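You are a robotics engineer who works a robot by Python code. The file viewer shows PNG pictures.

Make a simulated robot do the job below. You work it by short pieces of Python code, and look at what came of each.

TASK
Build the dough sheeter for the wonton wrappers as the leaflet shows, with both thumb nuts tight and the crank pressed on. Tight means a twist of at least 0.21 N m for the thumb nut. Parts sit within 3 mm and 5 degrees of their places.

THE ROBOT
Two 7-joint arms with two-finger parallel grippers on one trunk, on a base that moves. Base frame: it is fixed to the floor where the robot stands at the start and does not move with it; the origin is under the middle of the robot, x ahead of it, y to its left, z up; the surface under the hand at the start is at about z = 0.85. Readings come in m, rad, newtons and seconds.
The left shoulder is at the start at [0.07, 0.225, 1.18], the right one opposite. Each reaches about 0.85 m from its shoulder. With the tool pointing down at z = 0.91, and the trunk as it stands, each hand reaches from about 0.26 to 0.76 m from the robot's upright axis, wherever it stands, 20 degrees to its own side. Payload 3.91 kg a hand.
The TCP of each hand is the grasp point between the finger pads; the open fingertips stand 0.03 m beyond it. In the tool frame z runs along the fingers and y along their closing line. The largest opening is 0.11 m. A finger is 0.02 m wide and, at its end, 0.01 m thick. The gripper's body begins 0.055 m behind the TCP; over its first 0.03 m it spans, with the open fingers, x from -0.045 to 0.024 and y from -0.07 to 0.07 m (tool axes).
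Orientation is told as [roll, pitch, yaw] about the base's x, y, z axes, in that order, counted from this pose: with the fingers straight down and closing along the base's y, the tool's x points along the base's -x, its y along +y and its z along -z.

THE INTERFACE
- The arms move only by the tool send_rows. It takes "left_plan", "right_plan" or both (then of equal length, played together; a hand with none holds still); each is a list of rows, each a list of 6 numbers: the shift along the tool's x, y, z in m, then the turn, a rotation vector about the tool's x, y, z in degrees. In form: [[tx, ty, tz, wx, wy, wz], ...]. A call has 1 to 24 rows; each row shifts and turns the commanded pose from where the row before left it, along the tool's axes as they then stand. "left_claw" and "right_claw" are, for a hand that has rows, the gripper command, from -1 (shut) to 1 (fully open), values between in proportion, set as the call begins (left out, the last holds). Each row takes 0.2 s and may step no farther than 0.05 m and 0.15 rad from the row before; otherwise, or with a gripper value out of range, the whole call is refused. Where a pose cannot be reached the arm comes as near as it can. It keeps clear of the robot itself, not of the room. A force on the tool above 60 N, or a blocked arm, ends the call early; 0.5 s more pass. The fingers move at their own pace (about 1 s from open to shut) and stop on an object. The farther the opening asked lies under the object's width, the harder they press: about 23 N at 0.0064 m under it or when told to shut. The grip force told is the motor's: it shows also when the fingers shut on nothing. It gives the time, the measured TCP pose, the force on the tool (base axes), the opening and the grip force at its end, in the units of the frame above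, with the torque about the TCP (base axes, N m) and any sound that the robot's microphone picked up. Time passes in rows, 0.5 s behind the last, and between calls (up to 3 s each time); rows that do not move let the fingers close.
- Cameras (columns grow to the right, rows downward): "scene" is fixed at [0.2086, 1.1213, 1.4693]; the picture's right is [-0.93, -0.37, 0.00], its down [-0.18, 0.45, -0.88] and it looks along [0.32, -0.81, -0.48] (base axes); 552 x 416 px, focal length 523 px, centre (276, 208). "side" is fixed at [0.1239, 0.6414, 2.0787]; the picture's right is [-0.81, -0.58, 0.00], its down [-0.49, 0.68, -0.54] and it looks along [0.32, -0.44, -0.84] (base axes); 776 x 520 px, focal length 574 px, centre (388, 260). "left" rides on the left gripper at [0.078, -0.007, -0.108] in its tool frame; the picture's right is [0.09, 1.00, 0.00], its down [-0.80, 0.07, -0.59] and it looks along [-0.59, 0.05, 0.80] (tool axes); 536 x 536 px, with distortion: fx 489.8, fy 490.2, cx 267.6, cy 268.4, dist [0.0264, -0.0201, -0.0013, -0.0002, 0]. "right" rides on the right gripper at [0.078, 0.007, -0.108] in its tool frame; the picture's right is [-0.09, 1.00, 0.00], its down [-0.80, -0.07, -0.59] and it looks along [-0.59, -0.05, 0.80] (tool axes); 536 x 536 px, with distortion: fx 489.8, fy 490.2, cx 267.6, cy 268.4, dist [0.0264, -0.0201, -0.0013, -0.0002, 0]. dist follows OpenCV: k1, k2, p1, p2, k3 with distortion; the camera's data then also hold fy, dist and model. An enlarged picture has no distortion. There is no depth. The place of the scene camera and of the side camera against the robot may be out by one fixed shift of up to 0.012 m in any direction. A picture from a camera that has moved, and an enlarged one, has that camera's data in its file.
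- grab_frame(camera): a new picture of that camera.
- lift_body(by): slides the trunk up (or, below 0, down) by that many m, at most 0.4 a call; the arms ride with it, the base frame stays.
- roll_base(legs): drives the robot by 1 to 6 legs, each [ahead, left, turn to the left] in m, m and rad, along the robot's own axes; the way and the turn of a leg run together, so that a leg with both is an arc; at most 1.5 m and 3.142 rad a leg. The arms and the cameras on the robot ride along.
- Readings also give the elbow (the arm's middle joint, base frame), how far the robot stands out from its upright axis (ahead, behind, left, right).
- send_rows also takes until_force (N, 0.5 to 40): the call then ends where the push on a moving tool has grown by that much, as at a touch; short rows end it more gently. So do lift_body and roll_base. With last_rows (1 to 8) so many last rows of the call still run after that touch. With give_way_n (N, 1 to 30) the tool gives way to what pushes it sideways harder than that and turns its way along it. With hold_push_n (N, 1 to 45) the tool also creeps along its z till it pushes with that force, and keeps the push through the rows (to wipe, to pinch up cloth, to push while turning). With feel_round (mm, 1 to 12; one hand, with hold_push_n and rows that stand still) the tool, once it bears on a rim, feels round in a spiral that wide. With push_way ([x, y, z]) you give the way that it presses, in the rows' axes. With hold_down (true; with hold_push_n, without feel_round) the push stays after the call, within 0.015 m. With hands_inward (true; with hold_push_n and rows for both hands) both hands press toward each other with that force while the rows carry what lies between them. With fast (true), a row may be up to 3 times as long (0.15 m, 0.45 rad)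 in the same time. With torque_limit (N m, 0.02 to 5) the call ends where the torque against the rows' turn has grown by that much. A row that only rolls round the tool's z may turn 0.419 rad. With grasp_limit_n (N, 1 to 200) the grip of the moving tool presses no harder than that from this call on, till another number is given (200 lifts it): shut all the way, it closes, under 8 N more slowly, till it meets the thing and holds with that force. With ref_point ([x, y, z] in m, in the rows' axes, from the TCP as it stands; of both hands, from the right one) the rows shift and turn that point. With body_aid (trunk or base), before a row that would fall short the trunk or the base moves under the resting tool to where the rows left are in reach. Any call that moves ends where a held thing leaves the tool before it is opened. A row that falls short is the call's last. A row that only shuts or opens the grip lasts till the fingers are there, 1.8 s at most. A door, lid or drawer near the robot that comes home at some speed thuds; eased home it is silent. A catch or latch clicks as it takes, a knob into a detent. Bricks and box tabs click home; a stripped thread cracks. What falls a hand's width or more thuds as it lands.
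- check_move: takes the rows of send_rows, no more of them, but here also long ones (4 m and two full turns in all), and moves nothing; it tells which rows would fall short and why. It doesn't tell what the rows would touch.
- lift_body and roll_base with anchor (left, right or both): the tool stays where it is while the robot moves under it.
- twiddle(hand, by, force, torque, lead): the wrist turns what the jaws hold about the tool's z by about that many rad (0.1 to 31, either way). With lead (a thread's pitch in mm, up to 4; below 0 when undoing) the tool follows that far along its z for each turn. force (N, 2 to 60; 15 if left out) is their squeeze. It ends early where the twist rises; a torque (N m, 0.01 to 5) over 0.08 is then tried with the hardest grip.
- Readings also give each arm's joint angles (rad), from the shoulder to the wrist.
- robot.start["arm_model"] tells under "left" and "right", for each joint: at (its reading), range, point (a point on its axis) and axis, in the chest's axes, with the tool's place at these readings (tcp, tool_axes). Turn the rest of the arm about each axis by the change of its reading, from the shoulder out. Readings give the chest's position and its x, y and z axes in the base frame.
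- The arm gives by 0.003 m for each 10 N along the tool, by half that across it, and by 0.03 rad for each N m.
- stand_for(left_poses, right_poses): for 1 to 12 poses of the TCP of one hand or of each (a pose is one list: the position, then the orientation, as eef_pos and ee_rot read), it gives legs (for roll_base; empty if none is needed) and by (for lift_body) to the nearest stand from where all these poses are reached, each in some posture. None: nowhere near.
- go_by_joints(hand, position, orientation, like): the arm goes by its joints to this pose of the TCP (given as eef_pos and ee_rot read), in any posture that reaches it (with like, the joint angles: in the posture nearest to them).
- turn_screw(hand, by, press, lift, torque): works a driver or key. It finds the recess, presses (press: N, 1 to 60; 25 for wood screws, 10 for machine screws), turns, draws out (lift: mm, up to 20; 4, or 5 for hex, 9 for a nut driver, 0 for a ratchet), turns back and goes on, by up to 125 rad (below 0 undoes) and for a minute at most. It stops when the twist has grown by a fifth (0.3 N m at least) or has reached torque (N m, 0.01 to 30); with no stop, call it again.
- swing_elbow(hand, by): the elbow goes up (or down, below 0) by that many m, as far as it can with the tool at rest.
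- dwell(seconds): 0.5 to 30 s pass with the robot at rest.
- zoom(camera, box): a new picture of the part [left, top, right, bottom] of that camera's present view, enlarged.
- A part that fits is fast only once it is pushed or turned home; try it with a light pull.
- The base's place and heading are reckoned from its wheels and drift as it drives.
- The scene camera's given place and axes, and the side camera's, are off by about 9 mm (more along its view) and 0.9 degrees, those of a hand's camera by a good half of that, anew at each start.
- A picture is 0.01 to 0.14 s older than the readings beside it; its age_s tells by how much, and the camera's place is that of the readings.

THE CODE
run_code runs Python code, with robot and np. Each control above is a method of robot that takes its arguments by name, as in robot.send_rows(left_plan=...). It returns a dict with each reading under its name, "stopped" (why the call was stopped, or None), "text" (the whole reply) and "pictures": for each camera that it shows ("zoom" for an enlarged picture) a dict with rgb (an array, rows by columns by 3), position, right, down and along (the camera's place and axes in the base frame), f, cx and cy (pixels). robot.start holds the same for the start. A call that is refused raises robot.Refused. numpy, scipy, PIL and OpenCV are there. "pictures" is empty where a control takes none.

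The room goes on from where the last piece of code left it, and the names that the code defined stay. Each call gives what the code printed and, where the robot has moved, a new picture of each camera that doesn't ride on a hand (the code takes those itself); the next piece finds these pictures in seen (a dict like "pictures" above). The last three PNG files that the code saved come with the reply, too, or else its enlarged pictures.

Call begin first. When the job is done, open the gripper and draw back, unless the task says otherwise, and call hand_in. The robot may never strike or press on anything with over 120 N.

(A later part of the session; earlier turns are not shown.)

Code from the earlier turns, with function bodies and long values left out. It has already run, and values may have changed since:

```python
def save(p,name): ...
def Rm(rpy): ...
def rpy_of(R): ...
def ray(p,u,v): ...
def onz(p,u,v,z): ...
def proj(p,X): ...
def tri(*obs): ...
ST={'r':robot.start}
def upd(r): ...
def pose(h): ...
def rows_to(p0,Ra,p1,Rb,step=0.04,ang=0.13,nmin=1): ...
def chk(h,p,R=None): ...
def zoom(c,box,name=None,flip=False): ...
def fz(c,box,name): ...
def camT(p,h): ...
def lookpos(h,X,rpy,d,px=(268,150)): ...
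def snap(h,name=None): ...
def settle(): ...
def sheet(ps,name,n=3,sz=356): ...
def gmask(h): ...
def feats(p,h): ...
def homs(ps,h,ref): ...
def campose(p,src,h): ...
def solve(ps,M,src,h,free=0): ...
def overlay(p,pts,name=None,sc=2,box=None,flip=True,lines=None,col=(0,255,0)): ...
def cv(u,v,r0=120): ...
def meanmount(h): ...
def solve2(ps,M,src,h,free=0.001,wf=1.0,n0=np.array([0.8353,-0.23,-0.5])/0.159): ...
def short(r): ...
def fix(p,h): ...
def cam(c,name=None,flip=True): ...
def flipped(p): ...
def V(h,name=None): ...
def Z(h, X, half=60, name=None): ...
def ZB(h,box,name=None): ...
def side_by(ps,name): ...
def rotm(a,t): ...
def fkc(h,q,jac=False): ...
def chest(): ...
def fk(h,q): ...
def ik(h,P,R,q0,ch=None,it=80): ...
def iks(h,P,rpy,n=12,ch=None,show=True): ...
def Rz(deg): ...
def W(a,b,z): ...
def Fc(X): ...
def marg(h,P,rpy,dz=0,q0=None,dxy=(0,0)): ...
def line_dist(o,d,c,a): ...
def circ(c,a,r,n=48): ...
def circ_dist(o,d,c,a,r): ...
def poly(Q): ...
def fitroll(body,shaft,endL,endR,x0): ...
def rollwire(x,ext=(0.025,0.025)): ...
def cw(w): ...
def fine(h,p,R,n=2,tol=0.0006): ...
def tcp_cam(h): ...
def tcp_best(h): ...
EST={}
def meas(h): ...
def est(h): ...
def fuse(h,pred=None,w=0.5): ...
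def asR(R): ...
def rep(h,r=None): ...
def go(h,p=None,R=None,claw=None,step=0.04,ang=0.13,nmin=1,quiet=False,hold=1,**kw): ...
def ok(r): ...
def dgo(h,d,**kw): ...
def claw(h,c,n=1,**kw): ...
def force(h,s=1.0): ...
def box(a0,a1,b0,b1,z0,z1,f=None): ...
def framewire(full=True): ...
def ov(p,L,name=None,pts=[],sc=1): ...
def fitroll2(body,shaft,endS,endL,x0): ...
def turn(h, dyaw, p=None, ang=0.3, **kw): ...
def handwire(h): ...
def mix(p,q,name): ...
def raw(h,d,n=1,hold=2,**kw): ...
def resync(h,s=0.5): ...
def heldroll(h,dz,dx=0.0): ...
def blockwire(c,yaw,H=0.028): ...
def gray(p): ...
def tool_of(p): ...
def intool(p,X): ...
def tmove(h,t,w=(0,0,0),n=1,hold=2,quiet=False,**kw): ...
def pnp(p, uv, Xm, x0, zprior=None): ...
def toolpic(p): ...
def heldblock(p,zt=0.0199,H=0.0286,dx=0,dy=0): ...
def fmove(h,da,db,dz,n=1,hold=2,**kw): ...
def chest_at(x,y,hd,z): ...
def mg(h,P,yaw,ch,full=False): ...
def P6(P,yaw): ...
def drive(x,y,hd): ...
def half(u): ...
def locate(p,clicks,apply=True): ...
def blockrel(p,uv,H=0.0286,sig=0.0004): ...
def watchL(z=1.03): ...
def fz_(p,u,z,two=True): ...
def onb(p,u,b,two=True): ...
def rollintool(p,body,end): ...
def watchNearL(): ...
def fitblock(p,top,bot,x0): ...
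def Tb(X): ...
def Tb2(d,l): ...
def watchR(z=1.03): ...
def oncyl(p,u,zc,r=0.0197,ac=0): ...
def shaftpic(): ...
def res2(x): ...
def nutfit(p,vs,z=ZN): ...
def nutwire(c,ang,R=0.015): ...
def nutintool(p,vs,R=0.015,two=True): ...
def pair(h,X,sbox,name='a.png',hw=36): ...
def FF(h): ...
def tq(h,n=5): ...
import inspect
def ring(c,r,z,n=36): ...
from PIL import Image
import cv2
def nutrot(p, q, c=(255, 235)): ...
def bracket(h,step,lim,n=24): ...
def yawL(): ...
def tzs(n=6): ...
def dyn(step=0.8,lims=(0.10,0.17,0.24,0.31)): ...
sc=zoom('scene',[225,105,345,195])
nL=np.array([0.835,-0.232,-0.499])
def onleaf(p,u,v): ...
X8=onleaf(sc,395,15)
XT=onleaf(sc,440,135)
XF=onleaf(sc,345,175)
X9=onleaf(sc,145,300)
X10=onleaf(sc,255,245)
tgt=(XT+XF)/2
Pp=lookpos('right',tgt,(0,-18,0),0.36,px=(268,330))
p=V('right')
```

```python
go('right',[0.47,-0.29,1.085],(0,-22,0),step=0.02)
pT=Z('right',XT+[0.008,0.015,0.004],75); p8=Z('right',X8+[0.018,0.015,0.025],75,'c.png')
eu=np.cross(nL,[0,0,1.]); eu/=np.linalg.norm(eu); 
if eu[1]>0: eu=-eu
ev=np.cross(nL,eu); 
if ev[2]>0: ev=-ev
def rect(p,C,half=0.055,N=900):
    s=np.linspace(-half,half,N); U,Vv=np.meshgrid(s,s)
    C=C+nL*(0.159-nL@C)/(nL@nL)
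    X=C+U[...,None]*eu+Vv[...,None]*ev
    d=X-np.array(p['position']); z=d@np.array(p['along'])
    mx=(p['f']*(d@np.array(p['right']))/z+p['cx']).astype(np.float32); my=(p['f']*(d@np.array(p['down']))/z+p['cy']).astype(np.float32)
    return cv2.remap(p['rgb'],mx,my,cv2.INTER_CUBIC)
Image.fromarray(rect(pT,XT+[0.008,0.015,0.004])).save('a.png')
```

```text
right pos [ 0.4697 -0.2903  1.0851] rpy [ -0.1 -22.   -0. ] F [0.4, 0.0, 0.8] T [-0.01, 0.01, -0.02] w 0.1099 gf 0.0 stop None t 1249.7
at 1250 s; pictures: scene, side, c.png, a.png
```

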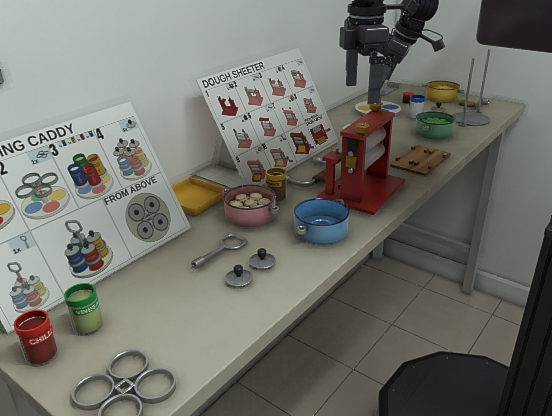

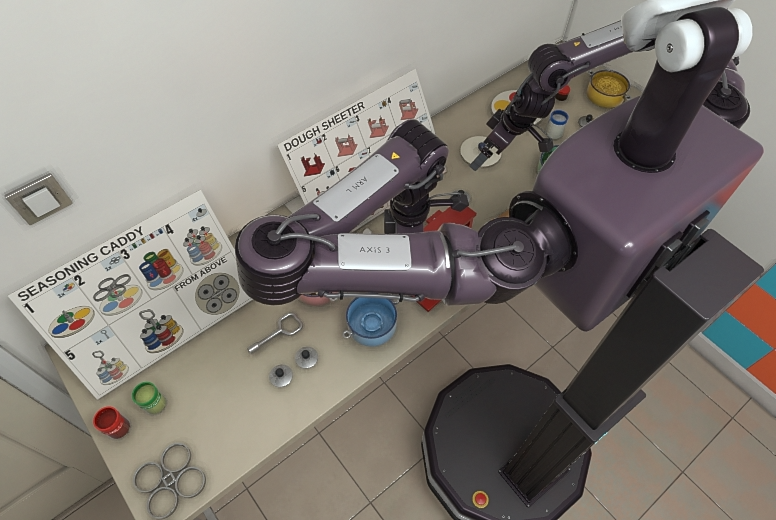

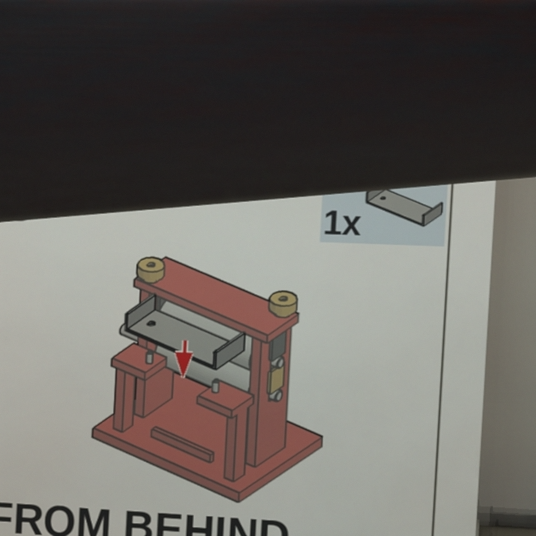

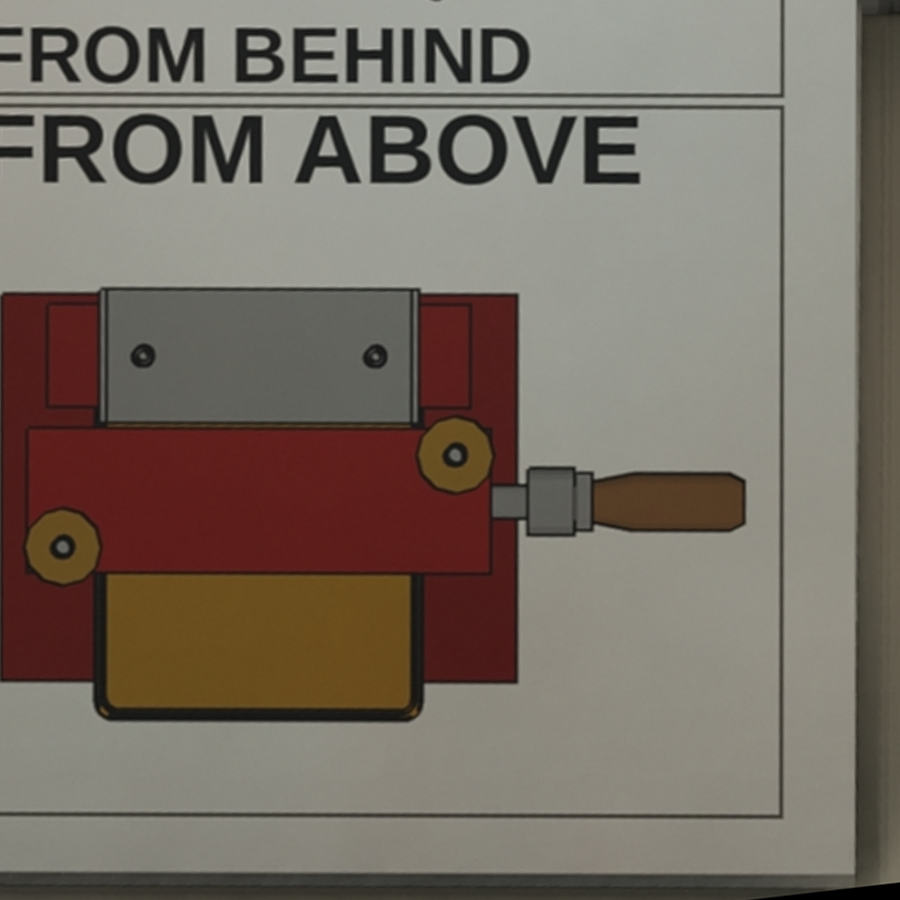

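```python
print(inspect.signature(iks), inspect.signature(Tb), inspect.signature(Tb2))
cur=np.array(ST['r']['robot x, y, heading'][:2])
Wl=np.array([0.593,-0.868,0.885])
for (d,l) in [(0.18,-0.28),(0.2,-0.3),(0.2,-0.25),(0.15,-0.3)]:
    xy=np.array(Tb2(d,l))[:2]
    for dz in (0,-0.06):
        print((d,l),dz,[(pt,marg('right',Wl,(0,pt,-15),dz,dxy=xy-cur)) for pt in (0,-15,-25)])
# placement
for st in [(0.093,0.018),(0.125,0.15),(0.16,0.15),(0.16,0.10)]:
    for dz in (0,-0.06):
        q0=np.array(ST['r']['right_joint angles']); q0[6]+=2.6
        print(st,dz,[(pt,marg('right',W(0.06,-0.06,0.995),(0,pt,169.4),dz,q0=q0,dxy=np.array(st)-cur)) for pt in (0,-15,-25)])
print(ST['r']['right_joint angles'])
```

```text
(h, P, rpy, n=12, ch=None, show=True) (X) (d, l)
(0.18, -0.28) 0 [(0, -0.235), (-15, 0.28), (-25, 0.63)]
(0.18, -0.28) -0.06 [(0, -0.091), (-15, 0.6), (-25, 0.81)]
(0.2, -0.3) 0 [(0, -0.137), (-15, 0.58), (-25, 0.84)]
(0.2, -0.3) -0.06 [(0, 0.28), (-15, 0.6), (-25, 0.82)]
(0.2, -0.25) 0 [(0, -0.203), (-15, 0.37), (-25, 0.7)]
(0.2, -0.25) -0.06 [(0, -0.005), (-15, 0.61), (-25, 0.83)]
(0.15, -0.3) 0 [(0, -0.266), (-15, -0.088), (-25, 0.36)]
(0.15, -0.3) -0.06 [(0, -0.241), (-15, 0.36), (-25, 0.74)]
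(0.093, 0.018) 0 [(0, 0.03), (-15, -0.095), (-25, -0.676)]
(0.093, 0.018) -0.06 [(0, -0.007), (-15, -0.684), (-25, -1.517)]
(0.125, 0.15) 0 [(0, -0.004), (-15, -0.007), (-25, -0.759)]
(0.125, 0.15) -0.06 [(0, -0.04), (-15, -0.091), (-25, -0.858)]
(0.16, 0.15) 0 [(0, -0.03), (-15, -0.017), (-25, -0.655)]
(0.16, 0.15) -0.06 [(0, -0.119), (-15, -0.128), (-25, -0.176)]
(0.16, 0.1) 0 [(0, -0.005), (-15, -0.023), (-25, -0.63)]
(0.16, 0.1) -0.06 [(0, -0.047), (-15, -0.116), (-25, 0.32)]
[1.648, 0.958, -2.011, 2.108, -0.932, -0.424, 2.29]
at 1250 s; pictures: none, as the robot has not moved
```

```python
for st in [(0.093,0.018),(0.125,0.15),(0.16,0.15),(0.16,0.10),(0.19,0.12)]:
    for dz in (0,-0.06,-0.12):
        q0=np.array(ST['r']['right_joint angles']); q0[6]=-0.8; q0[5]=0.3
        print(st,dz,[(pt,marg('right',W(0.06,-0.06,0.995),(0,pt,169.4),dz,q0=q0,dxy=np.array(st)-cur),marg('right',W(0.08,-0.06,1.12),(0,pt,169.4),dz,q0=q0,dxy=np.array(st)-cur)) for pt in (0,-15,-25)])
```

```text
(0.093, 0.018) 0 [(0, 0.35, 0.37), (-15, 0.32, 0.35), (-25, 0.28, 0.26)]
(0.093, 0.018) -0.06 [(0, 0.37, 0.38), (-15, 0.34, 0.37), (-25, 0.31, 0.25)]
(0.093, 0.018) -0.12 [(0, 0.38, 0.38), (-15, 0.36, 0.37), (-25, 0.31, 0.22)]
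(0.125, 0.15) 0 [(0, 0.36, 0.32), (-15, 0.32, 0.31), (-25, 0.28, 0.19)]
(0.125, 0.15) -0.06 [(0, 0.34, 0.31), (-15, 0.31, 0.28), (-25, 0.26, 0.15)]
(0.125, 0.15) -0.12 [(0, 0.32, 0.29), (-15, 0.31, 0.24), (-25, 0.22, 0.09)]
(0.16, 0.15) 0 [(0, 0.35, 0.31), (-15, 0.32, 0.31), (-25, 0.29, 0.23)]
(0.16, 0.15) -0.06 [(0, 0.33, 0.3), (-15, 0.31, 0.3), (-25, 0.29, 0.19)]
(0.16, 0.15) -0.12 [(0, 0.31, 0.27), (-15, 0.31, 0.27), (-25, 0.25, 0.15)]
(0.16, 0.1) 0 [(0, 0.36, 0.35), (-15, 0.34, 0.34), (-25, 0.32, 0.29)]
(0.16, 0.1) -0.06 [(0, 0.35, 0.34), (-15, 0.34, 0.34), (-25, 0.33, 0.27)]
(0.16, 0.1) -0.12 [(0, 0.34, 0.32), (-15, 0.34, 0.33), (-25, 0.31, 0.24)]
(0.19, 0.12) 0 [(0, 0.35, 0.32), (-15, 0.33, 0.32), (-25, 0.32, 0.29)]
(0.19, 0.12) -0.06 [(0, 0.33, 0.31), (-15, 0.33, 0.32), (-25, 0.32, 0.27)]
(0.19, 0.12) -0.12 [(0, 0.32, 0.29), (-15, 0.32, 0.3), (-25, 0.31, 0.24)]
at 1250 s; pictures: none, as the robot has not moved
```

```python
go('right',[0.45,-0.30,1.18],(0,-15,-15),step=0.03)
xy=Tb2(0.19,-0.29); print(xy)
drive(xy[0],xy[1],-15); EST.clear()
print(Tb(ST['r']['right_elbow']),Tb(ST['r']['right_eef_pos']),ST['r']['chest position'])
V('right','a.png')
```

```text
right pos [ 0.4508 -0.3004  1.1804] rpy [ -0.  -15.2 -15.1] F [-0.5, -0.2, 0.5] T [0.0, -0.01, -0.04] w 0.1099 gf 0.1 stop None t 1251.2
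[ 0.1101 -0.3287]
[0.1138, -0.3179, -0.259] None
left pos [ 0.4527 -0.2039  1.1781] rpy [ 0.1 -0.  37.5] F [0.1, -0.1, -0.1] T [-0.01, 0.02, 0.0] w 0.1103 gf 0.0 stop None t 1254.4
right pos [ 0.4855 -0.6191  1.1809] rpy [ -0.  -15.  -12.4] F [0.0, 0.6, -0.4] T [-0.02, 0.03, 0.01] w 0.1099 gf 0.0 stop None t 1254.4
[ 0.442 -0.738  1.473] [ 0.627 -0.475  1.18 ] [0.1179, -0.3195, 1.4243]
at 1254 s; pictures: scene, side, a.png
```

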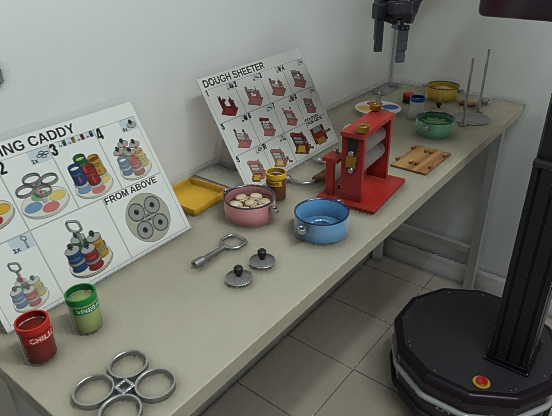

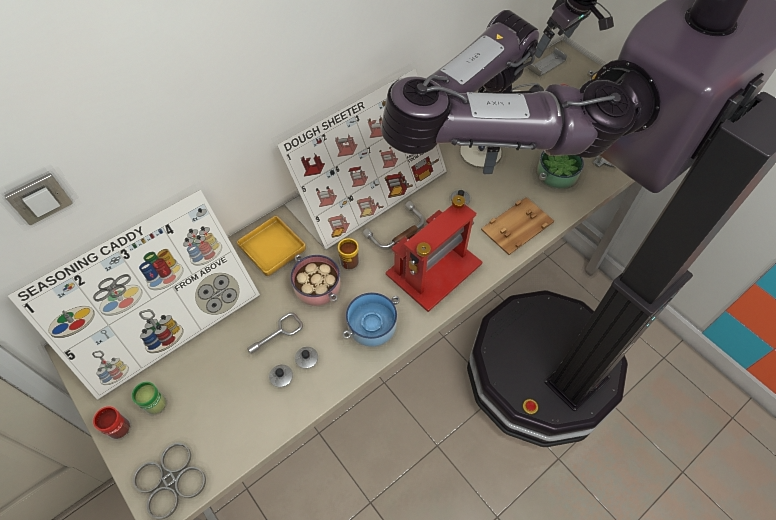

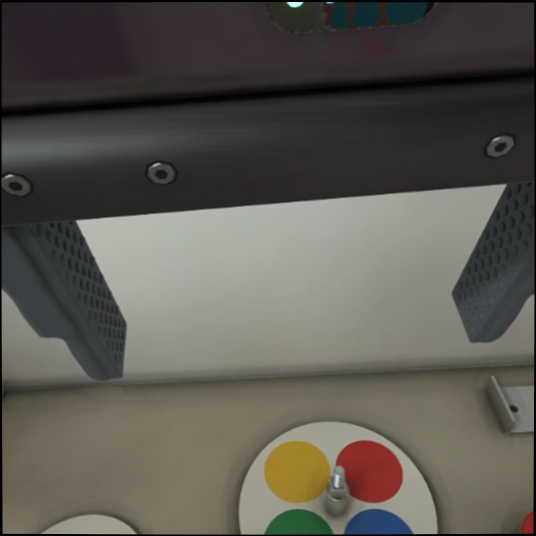

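```python
def T3(d,l,z): 
    xy=Tb2(d,l); return np.array([xy[0],xy[1],z])
def elb(h='right'): print('   elbow',Tb(ST['r'][h+'_elbow']),'q',ST['r'][h+'_joint angles'])
go('right',T3(0.68,-0.56,1.14),(0,-15,-15),step=0.025); elb()
if Tb(ST['r']['right_elbow'])[1]>-0.77:
    go('right',T3(0.72,-0.64,1.09),(0,-15,-15),step=0.025); elb()
V('right','a.png')
```

```text
right pos [ 0.5153 -0.7146  1.1399] rpy [  0.1 -14.9 -14.9] F [0.3, -0.1, 0.4] T [0.0, 0.01, 0.01] w 0.1099 gf 0.1 stop None t 1256.0
   elbow [ 0.413 -0.763  1.458] q [1.777, 1.079, -1.934, 1.939, -1.19, -0.169, 2.4]
right pos [ 0.5339 -0.8013  1.0894] rpy [  0.1 -14.9 -14.9] F [0.7, -0.2, 0.2] T [0.03, 0.0, -0.01] w 0.1099 gf 0.0 stop None t 1257.5
   elbow [ 0.409 -0.766  1.439] q [1.677, 1.1, -1.997, 1.656, -1.011, -0.113, 2.105]
at 1257 s; pictures: scene, side, a.png
```

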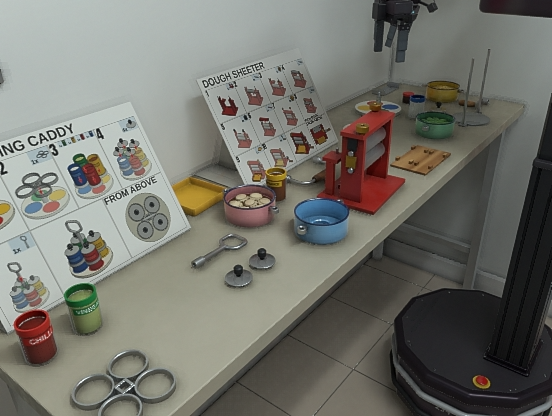

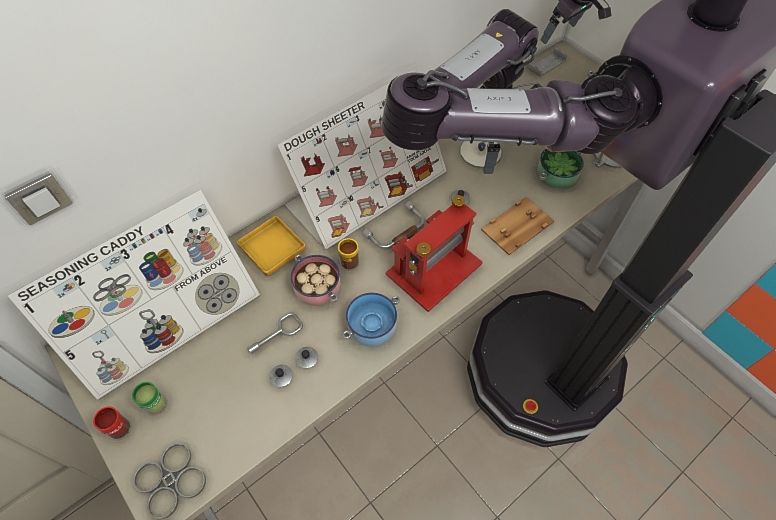

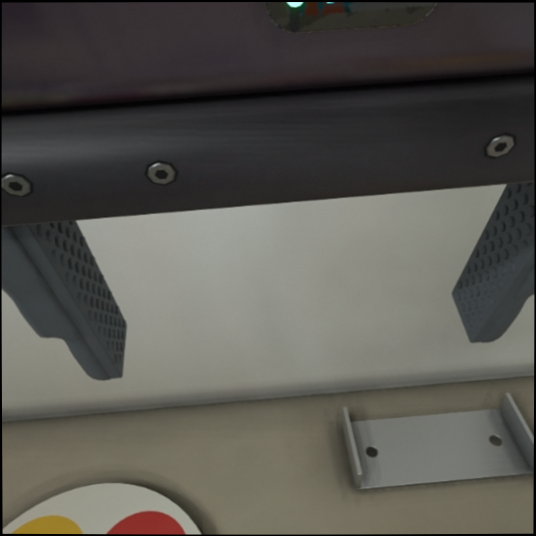

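```python
ps=seen['side']
for nm,(u,v,z) in {'redjar top':(563,89,0.92),'bluejar top':(558,116,0.92),'pot':(609,82,0.905),'post':(517,108,0.87)}.items(): print(nm,Tb(onz(ps,u,v,z)))
go('right',T3(0.70,-0.69,1.06),(0,5,-15),step=0.025); elb()
pA=V('right','a.png')
```

```text
redjar top [ 0.664 -0.614  0.92 ]
bluejar top [ 0.598 -0.515  0.92 ]
pot [ 0.605 -0.762  0.905]
post [ 0.728 -0.496  0.87 ]
right pos [ 0.5013 -0.8458  1.0599] rpy [  0.    4.8 -15.2] F [0.5, -0.5, -0.5] T [-0.03, 0.0, 0.02] w 0.1099 gf 0.1 stop None t 1258.7
   elbow [ 0.454 -0.731  1.438] q [1.665, 0.908, -2.105, 1.271, -1.222, 0.218, 1.946]
at 1259 s; pictures: scene, side, a.png
```

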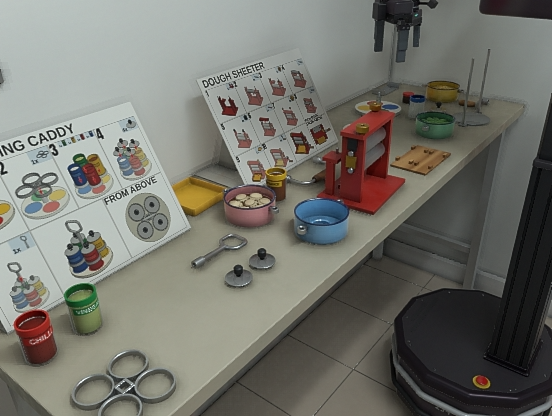

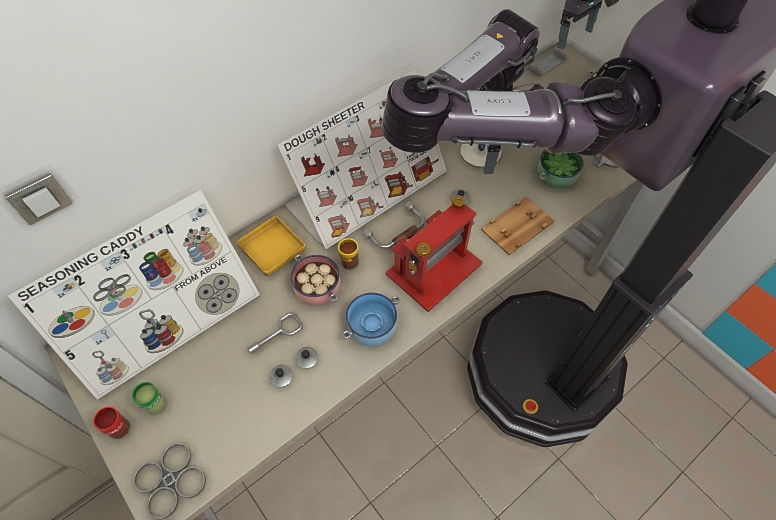

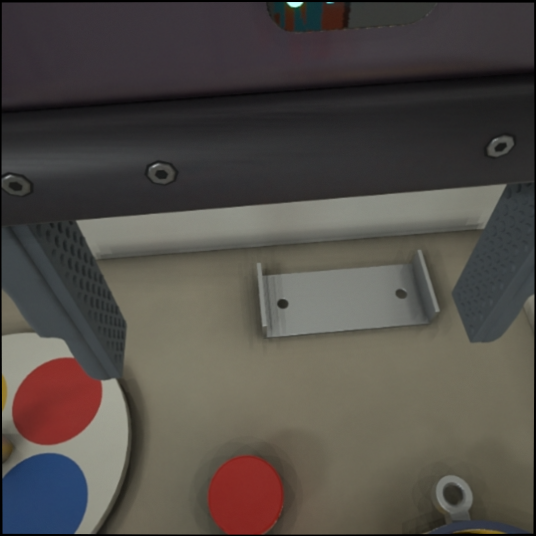

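```python
pz1=ZB('right',[245,200,445,400],'a.png')
sc=zoom('scene',[385,78,445,123],'b.png')
print(tri((pA,245,495),(ps,563,89)))
print(Tb(tri((pA,245,495),(ps,563,89))[0]))
```

```text
(array([ 0.4889, -0.8121,  0.8788]), [0.010479858800654614, 0.01047985880065452])
[ 0.679 -0.661  0.879]
at 1259 s; pictures: a.png, b.png
```

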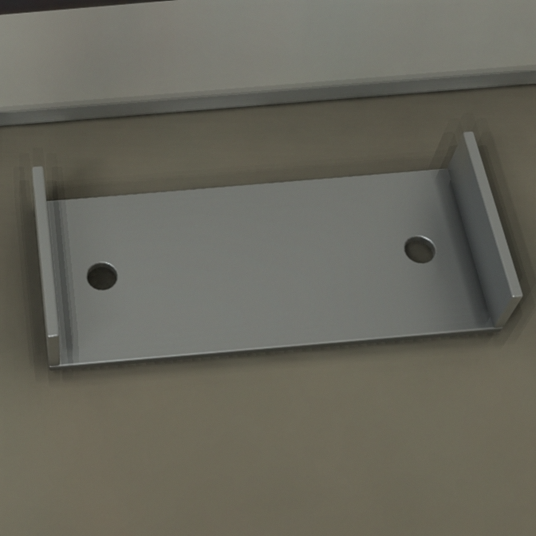

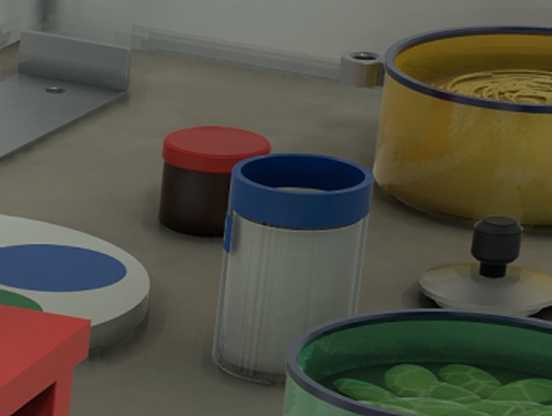

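```python
h1=onz(pz1,102,277,0.8535); h2=onz(pz1,419.5,250,0.8535); print('holes',h1,h2,np.linalg.norm(h1-h2),Tb(h1),Tb(h2))
ey=(h1-h2)/np.linalg.norm(h1-h2); ex=np.array([ey[1],-ey[0],0]); C=(h1+h2)/2; print('yaw',np.degrees(np.arctan2(ex[1],ex[0])))
def S_(X): d=X-C; return np.array([d@ex,d@ey,X[2]]).round(4)
for nm,(u,v) in {'floor far L':(47,200),'floor near L':(60,363),'floor far R':(450,169),'floor near R':(500,327)}.items(): print(nm,S_(onz(pz1,u,v,0.8535)))
for z in (0.866,0.8685,0.871):
    print(z,[S_(onz(pz1,u,v,z)) for u,v in [(33,168),(43,168),(47,336),(58,336),(464,132),(472,132),(512,296),(522,296)]])
print('hole dia',np.linalg.norm(onz(pz1,86,278,0.8535)-onz(pz1,118,276,0.8535)))
print('room wall',Tb(onz(pz1,270,107,0.8505)))
```

```text
holes [ 0.5951 -0.8837  0.8535] [ 0.5706 -0.97    0.8535] 0.08976945004904202 [ 0.8   -0.703  0.854] [ 0.798 -0.793  0.854]
yaw -15.841159234619631
floor far L [0.0264 0.058  0.8535]
floor near L [-0.0247  0.0589  0.8535]
floor far R [ 0.0256 -0.06    0.8535]
floor near R [-0.0255 -0.061   0.8535]
0.866 [array([0.0298, 0.0615, 0.866 ]), array([0.0295, 0.0587, 0.866 ]), array([-0.0224,  0.0619,  0.866 ]), array([-0.0226,  0.0591,  0.866 ]), array([ 0.03  , -0.0621,  0.866 ]), array([ 0.0298, -0.0644,  0.866 ]), array([-0.0224, -0.0616,  0.866 ]), array([-0.0227, -0.0642,  0.866 ])]
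0.8685 [array([0.0282, 0.0615, 0.8685]), array([0.0279, 0.0587, 0.8685]), array([-0.0235,  0.062 ,  0.8685]), array([-0.0238,  0.0591,  0.8685]), array([ 0.0285, -0.061 ,  0.8685]), array([ 0.0282, -0.0633,  0.8685]), array([-0.0236, -0.0606,  0.8685]), array([-0.0239, -0.0632,  0.8685])]
0.871 [array([0.0266, 0.0616, 0.871 ]), array([0.0263, 0.0588, 0.871 ]), array([-0.0247,  0.062 ,  0.871 ]), array([-0.025 ,  0.0592,  0.871 ]), array([ 0.0269, -0.06  ,  0.871 ]), array([ 0.0266, -0.0622,  0.871 ]), array([-0.0248, -0.0595,  0.871 ]), array([-0.025 , -0.0621,  0.871 ])]
hole dia 0.008939283676566063
room wall [ 0.853 -0.762  0.85 ]
at 1259 s; pictures: none, as the robot has not moved
```

```python
ysh=np.degrees(np.arctan2(ex[1],ex[0]))
G=C+ex*(-0.016-0.0078)+ey*0.0605; G[2]=0.887
Rg=Rm(np.radians([0,-15,ysh])); zt=Rg[:,2]
go('right',G-zt*0.12,(0,-15,ysh),claw=cw(0.028),step=0.02); elb()
go('right',G-zt*0.035,(0,-15,ysh),step=0.015); elb()
pz=ZB('right',[160,200,460,500],'a.png'); sc=zoom('scene',[365,50,425,110],'b.png')
```

```text
right pos [ 0.5475 -0.854   1.0028] rpy [ -0.2 -15.  -15.7] F [-0.1, 0.1, 0.2] T [0.0, 0.01, 0.01] w 0.0285 gf 0.0 stop None t 1259.9
   elbow [ 0.433 -0.747  1.406] q [1.497, 0.986, -2.054, 1.344, -0.787, -0.033, 1.976]
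right pos [ 0.5675 -0.8604  0.9209] rpy [  0.1 -15.1 -15.9] F [-0.3, -0.3, -0.1] T [0.01, -0.03, -0.04] w 0.0285 gf 0.1 stop None t 1261.7
   elbow [ 0.47  -0.708  1.356] q [1.286, 0.782, -2.065, 1.012, -0.614, 0.07, 1.955]
at 1262 s; pictures: scene, side, a.png, b.png
```

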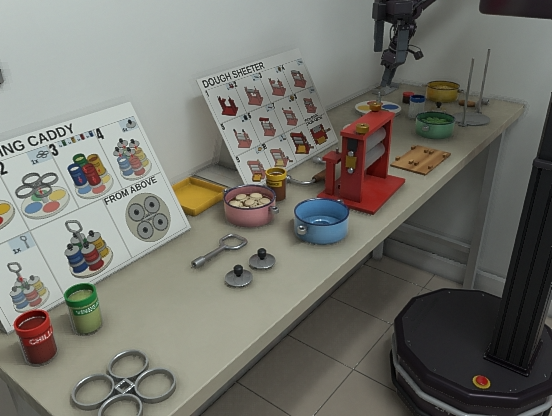

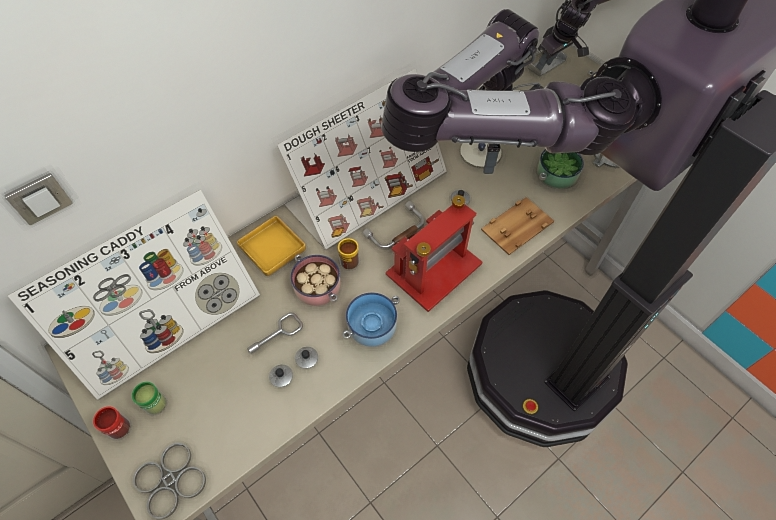

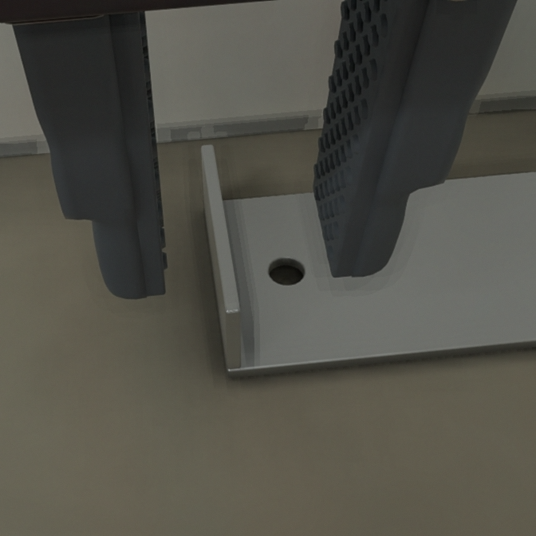

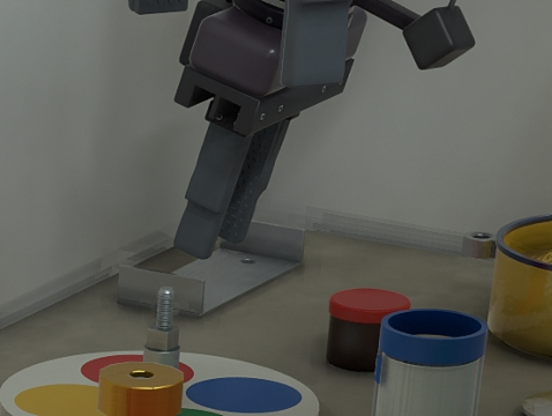

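```python
for nm,(u,v,z) in {'hole':(286.5,271.5,0.8535),'top far':(207,146,0.8715),'top near':(232.5,311,0.8715),'floor near':(234,369,0.8535),'floor near2':(530,343,0.8535)}.items(): print(nm,S_(onz(pz,u,v,z)))
print('tri hole',tri((pz,286.5,271.5),(pz1,102,277)), 'tri top',tri((pz,232.5,311),(pz1,52.5,336)))
```

```text
hole [0.0009 0.0451 0.8535]
top far [0.0279 0.0606 0.8715]
top near [-0.0238  0.0608  0.8715]
floor near [-0.0246  0.0608  0.8535]
floor near2 [-0.0257 -0.0029  0.8535]
tri hole (array([ 0.5943, -0.883 ,  0.8556]), [0.0002403894230918873, 0.00024038942309189993]) tri top (array([ 0.574 , -0.861 ,  0.8748]), [0.00019029930691944779, 0.00019029930691941374])
at 1262 s; pictures: none, as the robot has not moved
```

```python
G2=G+ex*0.0006+ey*0.0002
go('right',G2+[0,0,0.007],(0,-15,ysh),step=0.008)
r=go('right',G2+[0,0,-0.004],(0,-15,ysh),step=0.001,until_force=3)
zt0=ST['r']['right_eef_pos'][2]; print(zt0)
pz=ZB('right',[160,200,460,500],'a.png'); sc=zoom('scene',[365,50,425,110],'b.png')
```

```text
right pos [ 0.5765 -0.8626  0.8946] rpy [  0.  -15.1 -15.8] F [-1.0, 0.0, -0.5] T [0.02, -0.02, -0.02] w 0.0285 gf 0.2 stop None t 1263.6
right pos [ 0.5769 -0.8603  0.8854] rpy [ -0.1 -14.8 -15.7] F [-0.3, 0.2, 0.3] T [-0.07, -0.03, 0.03] w 0.0282 gf 0.1 stop stopped in row 12 (right hand): the force on the tool changed by as much as was asked; the commanded pose now lies on the row's line, as far along as the tool got t 1266.6
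   !! stopped in row 12 (right hand): the force on the tool changed by as much as was asked; the commanded pose now lies on the row's line, as far along as the tool got
0.8841
at 1267 s; pictures: scene, side, a.png, b.png
```

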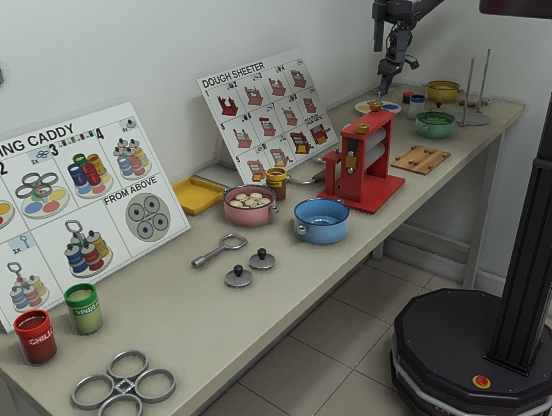

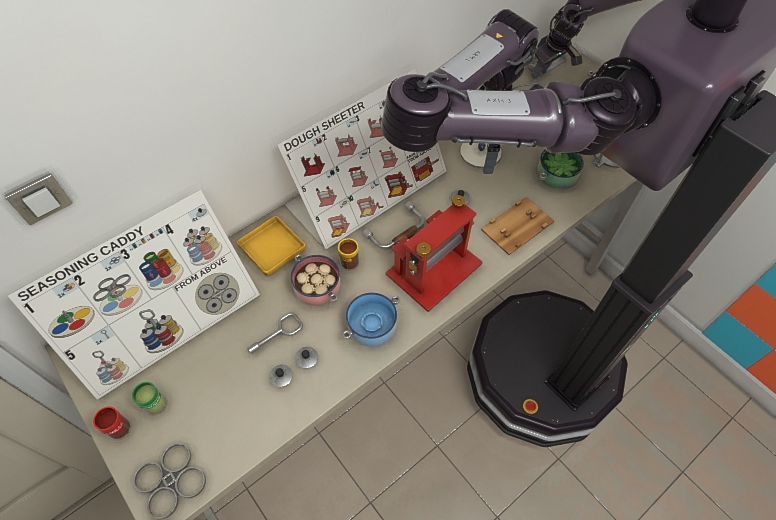

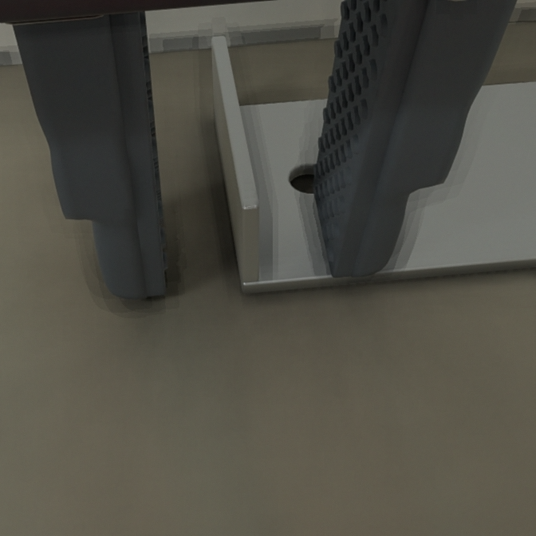

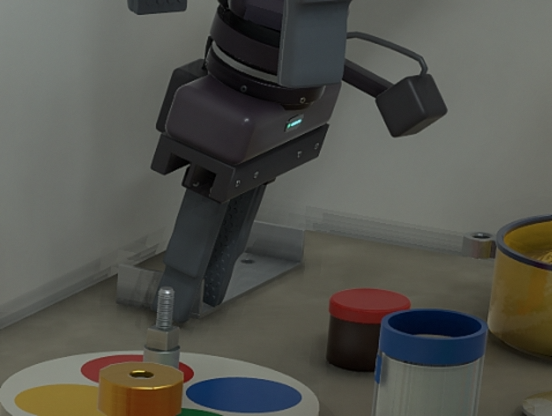

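```python
dgo('right',[0,0,0.0012])
claw('right',-1,5)
pG=ZB('right',[200,200,500,500],'a.png')
dgo('right',[0,0,0.015],step=0.004)
print(force('right',1.0),ST['r']['right_wrist_torque'])
pH=ZB('right',[200,200,500,500],'b.png'); sc=zoom('scene',[365,50,425,110],'c.png')
```

```text
right pos [ 0.5768 -0.8608  0.886 ] rpy [ -0.  -14.8 -15.7] F [0.3, -0.1, 0.0] T [-0.01, -0.02, 0.01] w 0.0282 gf 0.0 stop None t 1267.2
right pos [ 0.5767 -0.8611  0.8856] rpy [  0.  -14.8 -15.8] F [-0.08, 0.03, -0.11] T [0.0, -0.02, -0.01] w 0.0022 gf 23.0 stop None t 1268.8
right pos [ 0.5773 -0.8614  0.9013] rpy [  0.1 -14.8 -15.8] F [0.8, -0.5, -1.0] T [0.05, -0.01, 0.04] w 0.0022 gf 22.5 stop None t 1269.9
right mean F [-0.02, -0.18, -0.78] T [0.08, 0.03, -0.02] w 0.0022
[-0.02 -0.18 -0.78] [0.08, 0.03, -0.02]
at 1271 s; pictures: scene, side, a.png, b.png, c.png
```

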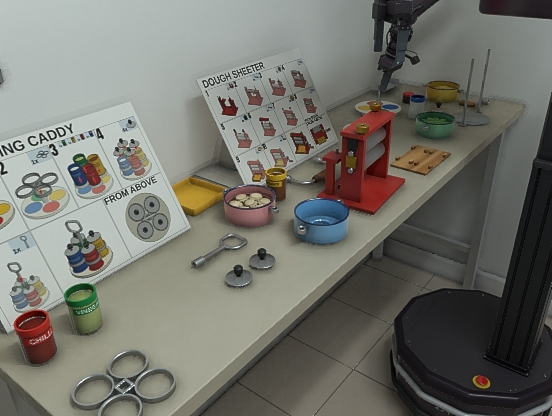

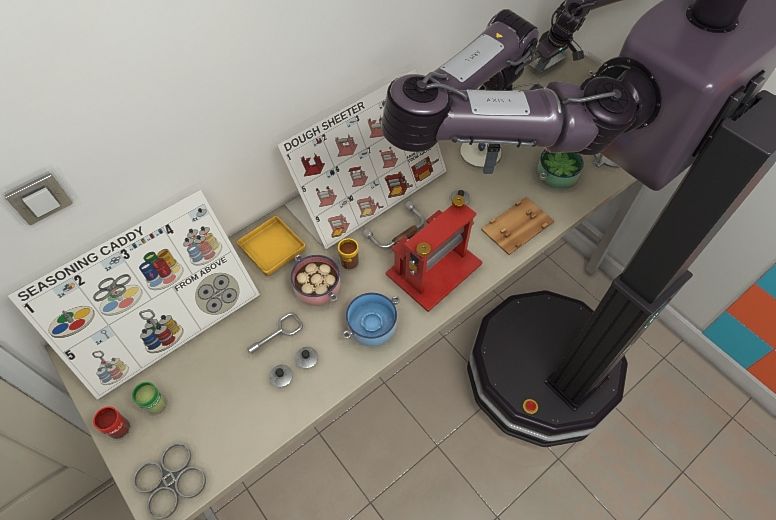

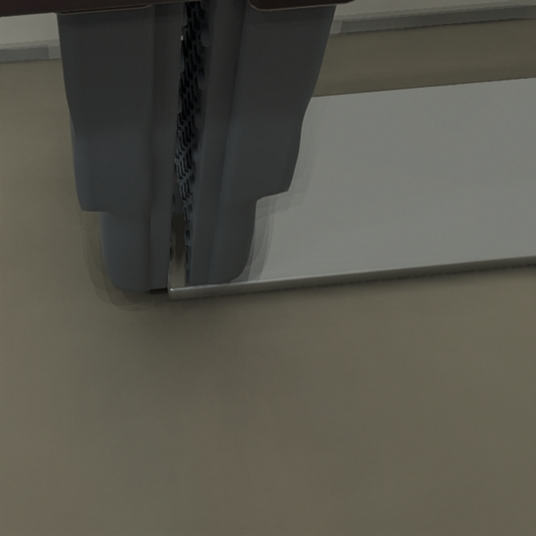

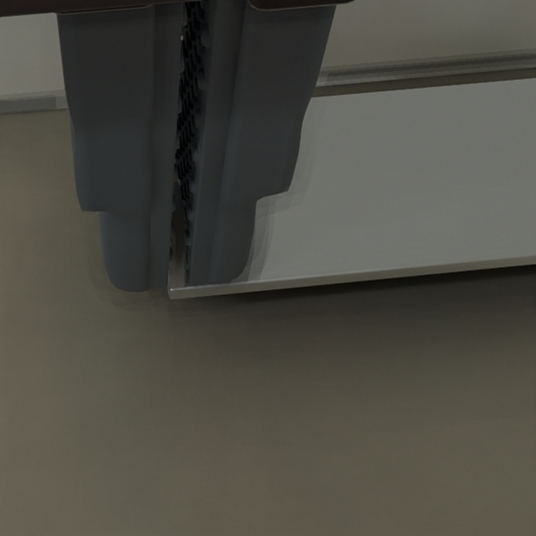

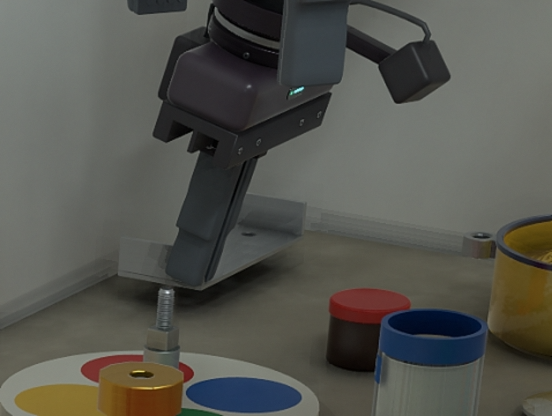

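```python
import inspect
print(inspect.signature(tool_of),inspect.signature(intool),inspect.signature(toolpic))
PG,RG=tool_of(pG,'right') if len(inspect.signature(tool_of).parameters)>1 else tool_of(pG)
print(PG,rpy_of(RG))
c0=onz(pG,169,289,0.8535); n1=onz(pG,535,256,0.8535); f0=onz(pG,316,97,0.8535); f1=onz(pG,535,78,0.8535)
print([S_(x) for x in (c0,n1,f0,f1)])
e1=(c0-n1)/np.linalg.norm(c0-n1); e2=(f0-f1)/np.linalg.norm(f0-f1); eyS=(e1*1.6+e2)/np.linalg.norm(e1*1.6+e2); exS=np.array([eyS[1],-eyS[0],0]); print(np.degrees(np.arctan2(exS[1],exS[0])),'depth',(f0+f1-c0-n1)@exS/2)
CS=c0+exS*((f0+f1-2*c0)@exS/4)-eyS*0.062
SH={'c':RG.T@(CS-PG),'ex':RG.T@exS,'ey':RG.T@eyS,'ez':RG.T@np.array([0,0,1.])}; print(SH)
P,R=pose('right')
go('right',T3(0.76,-0.675,0.97),(0,-15,ysh),step=0.012); elb()
go('right',T3(0.70,-0.60,1.08),(0,-15,ysh),step=0.015); elb()
go('right',T3(0.64,-0.48,1.18),(0,-15,ysh),step=0.015); elb()
pH=ZB('right',[200,200,500,500],'b.png')
```

```text
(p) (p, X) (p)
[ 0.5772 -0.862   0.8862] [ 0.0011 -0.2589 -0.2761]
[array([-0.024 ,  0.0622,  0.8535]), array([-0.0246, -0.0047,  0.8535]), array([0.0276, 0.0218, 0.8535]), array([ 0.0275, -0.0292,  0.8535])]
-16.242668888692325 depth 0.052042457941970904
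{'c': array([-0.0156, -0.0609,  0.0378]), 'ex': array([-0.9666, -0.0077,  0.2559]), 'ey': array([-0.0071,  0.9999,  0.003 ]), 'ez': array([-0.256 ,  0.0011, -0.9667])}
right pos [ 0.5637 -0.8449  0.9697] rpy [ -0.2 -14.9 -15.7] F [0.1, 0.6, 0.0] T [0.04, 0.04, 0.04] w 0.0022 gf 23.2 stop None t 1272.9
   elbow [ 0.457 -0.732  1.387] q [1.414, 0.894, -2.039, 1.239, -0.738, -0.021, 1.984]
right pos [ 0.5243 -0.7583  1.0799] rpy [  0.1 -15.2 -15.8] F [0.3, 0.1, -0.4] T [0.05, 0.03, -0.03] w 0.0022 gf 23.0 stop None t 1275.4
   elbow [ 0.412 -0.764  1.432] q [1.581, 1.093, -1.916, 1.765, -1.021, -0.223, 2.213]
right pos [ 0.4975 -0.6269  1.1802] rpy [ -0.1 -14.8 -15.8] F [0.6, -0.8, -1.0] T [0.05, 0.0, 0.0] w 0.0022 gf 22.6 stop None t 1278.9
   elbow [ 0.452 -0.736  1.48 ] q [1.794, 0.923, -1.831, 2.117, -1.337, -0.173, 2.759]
at 1279 s; pictures: scene, side, b.png
```

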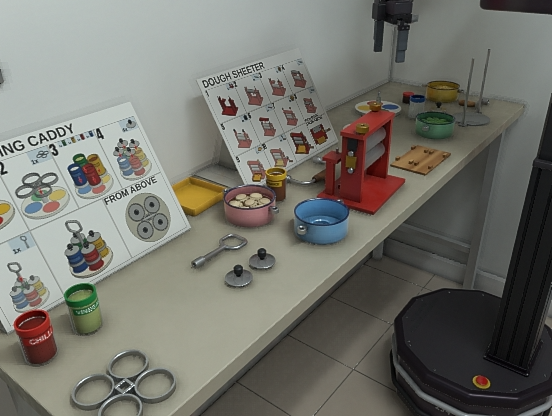

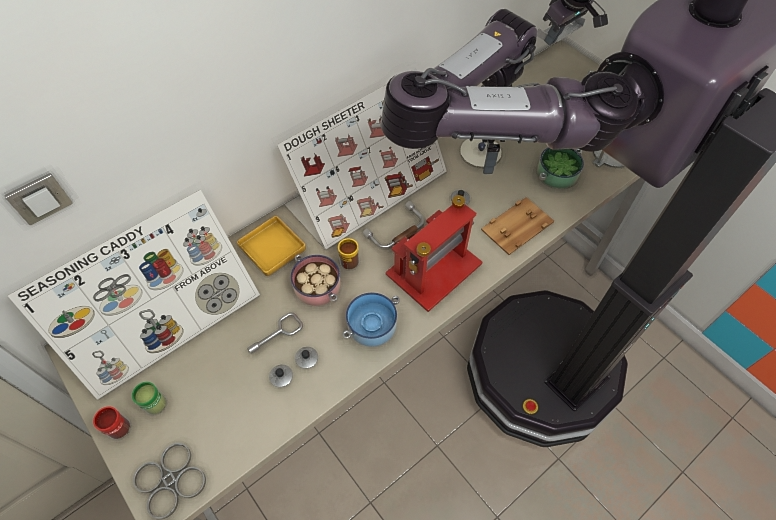

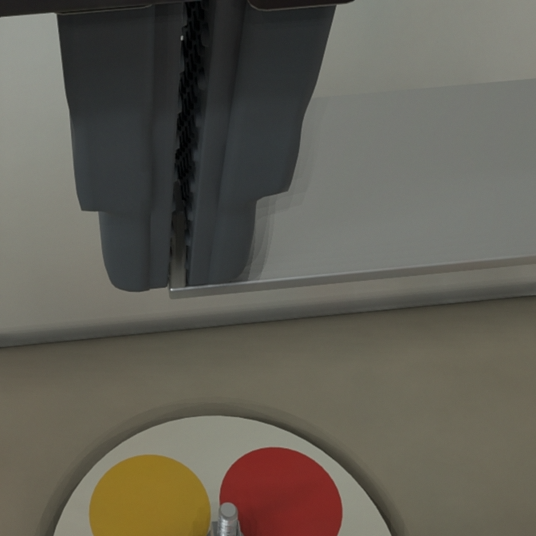

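```python
drive(0.14,0.13,-15); EST.clear()
pinL=W(0.0561,0.045,0.9735); pinR=W(0.0561,-0.045,0.9735)
rpyL=(0,-32,-112)
PL=lookpos('left',pinL,rpyL,0.26,px=(268,330)); print(PL,Fc(PL))
turn('left',110,p=[0.52,0.22,1.16])
turn('left',100,p=[0.54,0.20,1.14])
print(ST['r']['left_joint angles']); print(chk('left',PL,rpyL)['text'])
```

```text
[0.1427, 0.1257, -0.265] None
left pos [0.4793 0.2398 1.1787] rpy [ 0.   0.  37.5] F [0.2, -0.4, 0.0] T [-0.05, 0.0, -0.02] w 0.1103 gf 0.0 stop None t 1282.4
right pos [ 0.5257 -0.1833  1.1805] rpy [ -0.2 -14.9 -15.8] F [0.0, 0.1, -0.5] T [0.05, 0.02, -0.04] w 0.0022 gf 22.3 stop None t 1282.4
[0.5573 0.1034 0.988 ] [0.0726 0.1722 0.988 ]
left pos [0.5209 0.2198 1.1607] rpy [  0.3   0.2 147.5] F [-0.3, 0.0, 0.8] T [0.0, -0.01, 0.0] w 0.1103 gf 0.1 stop None t 1286.6
left pos [0.5401 0.1995 1.1394] rpy [   0.5    0.3 -112.5] F [-0.5, 0.1, -0.4] T [-0.01, -0.02, 0.01] w 0.1103 gf 0.0 stop None t 1289.6
[1.868, 0.841, -2.028, 2.232, -1.269, 0.0, 1.222]
every row is in reach
every row is in reach
at 1290 s; pictures: scene, side
```

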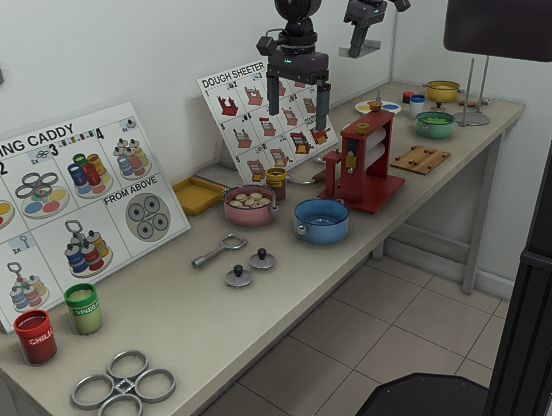

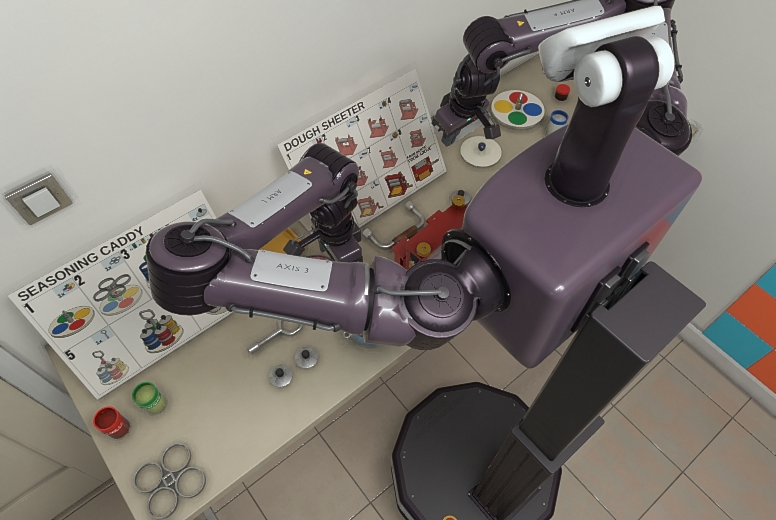

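```python
go('left',PL+[0,0.02,0.06],rpyL,step=0.02)
go('left',PL+[0,0.01,0.01],rpyL,step=0.015)
# shelf turn
turn('right',90,p=[0.50,-0.19,1.17],ang=0.12)
turn('right',95,p=[0.53,-0.16,1.15],ang=0.12); elb()
pl=V('left','a.png'); pr=V('right','b.png')
```

```text
left pos [0.5566 0.1241 1.0482] rpy [  -0.1  -31.9 -112.1] F [-0.7, 0.3, 0.3] T [0.0, 0.01, -0.02] w 0.1103 gf 0.1 stop None t 1291.7
left pos [0.5574 0.1134 0.9979] rpy [  -0.1  -31.9 -112.1] F [-0.1, -0.6, 0.2] T [-0.01, -0.04, 0.0] w 0.1103 gf 0.0 stop None t 1292.8
right pos [ 0.4998 -0.1897  1.1694] rpy [ -0.2 -14.7  74.2] F [-0.2, -0.2, -1.6] T [-0.02, 0.05, 0.0] w 0.0022 gf 22.7 stop None t 1296.0
right pos [ 0.5301 -0.1597  1.1498] rpy [ -0.2 -14.6 169. ] F [0.5, -0.4, -0.7] T [-0.01, -0.01, 0.02] w 0.0022 gf 22.8 stop None t 1299.2
   elbow [ 0.424 -0.206  1.524] q [1.944, 0.529, -2.187, 1.7, -1.244, 0.482, -0.559]
at 1299 s; pictures: scene, side, a.png, b.png
```

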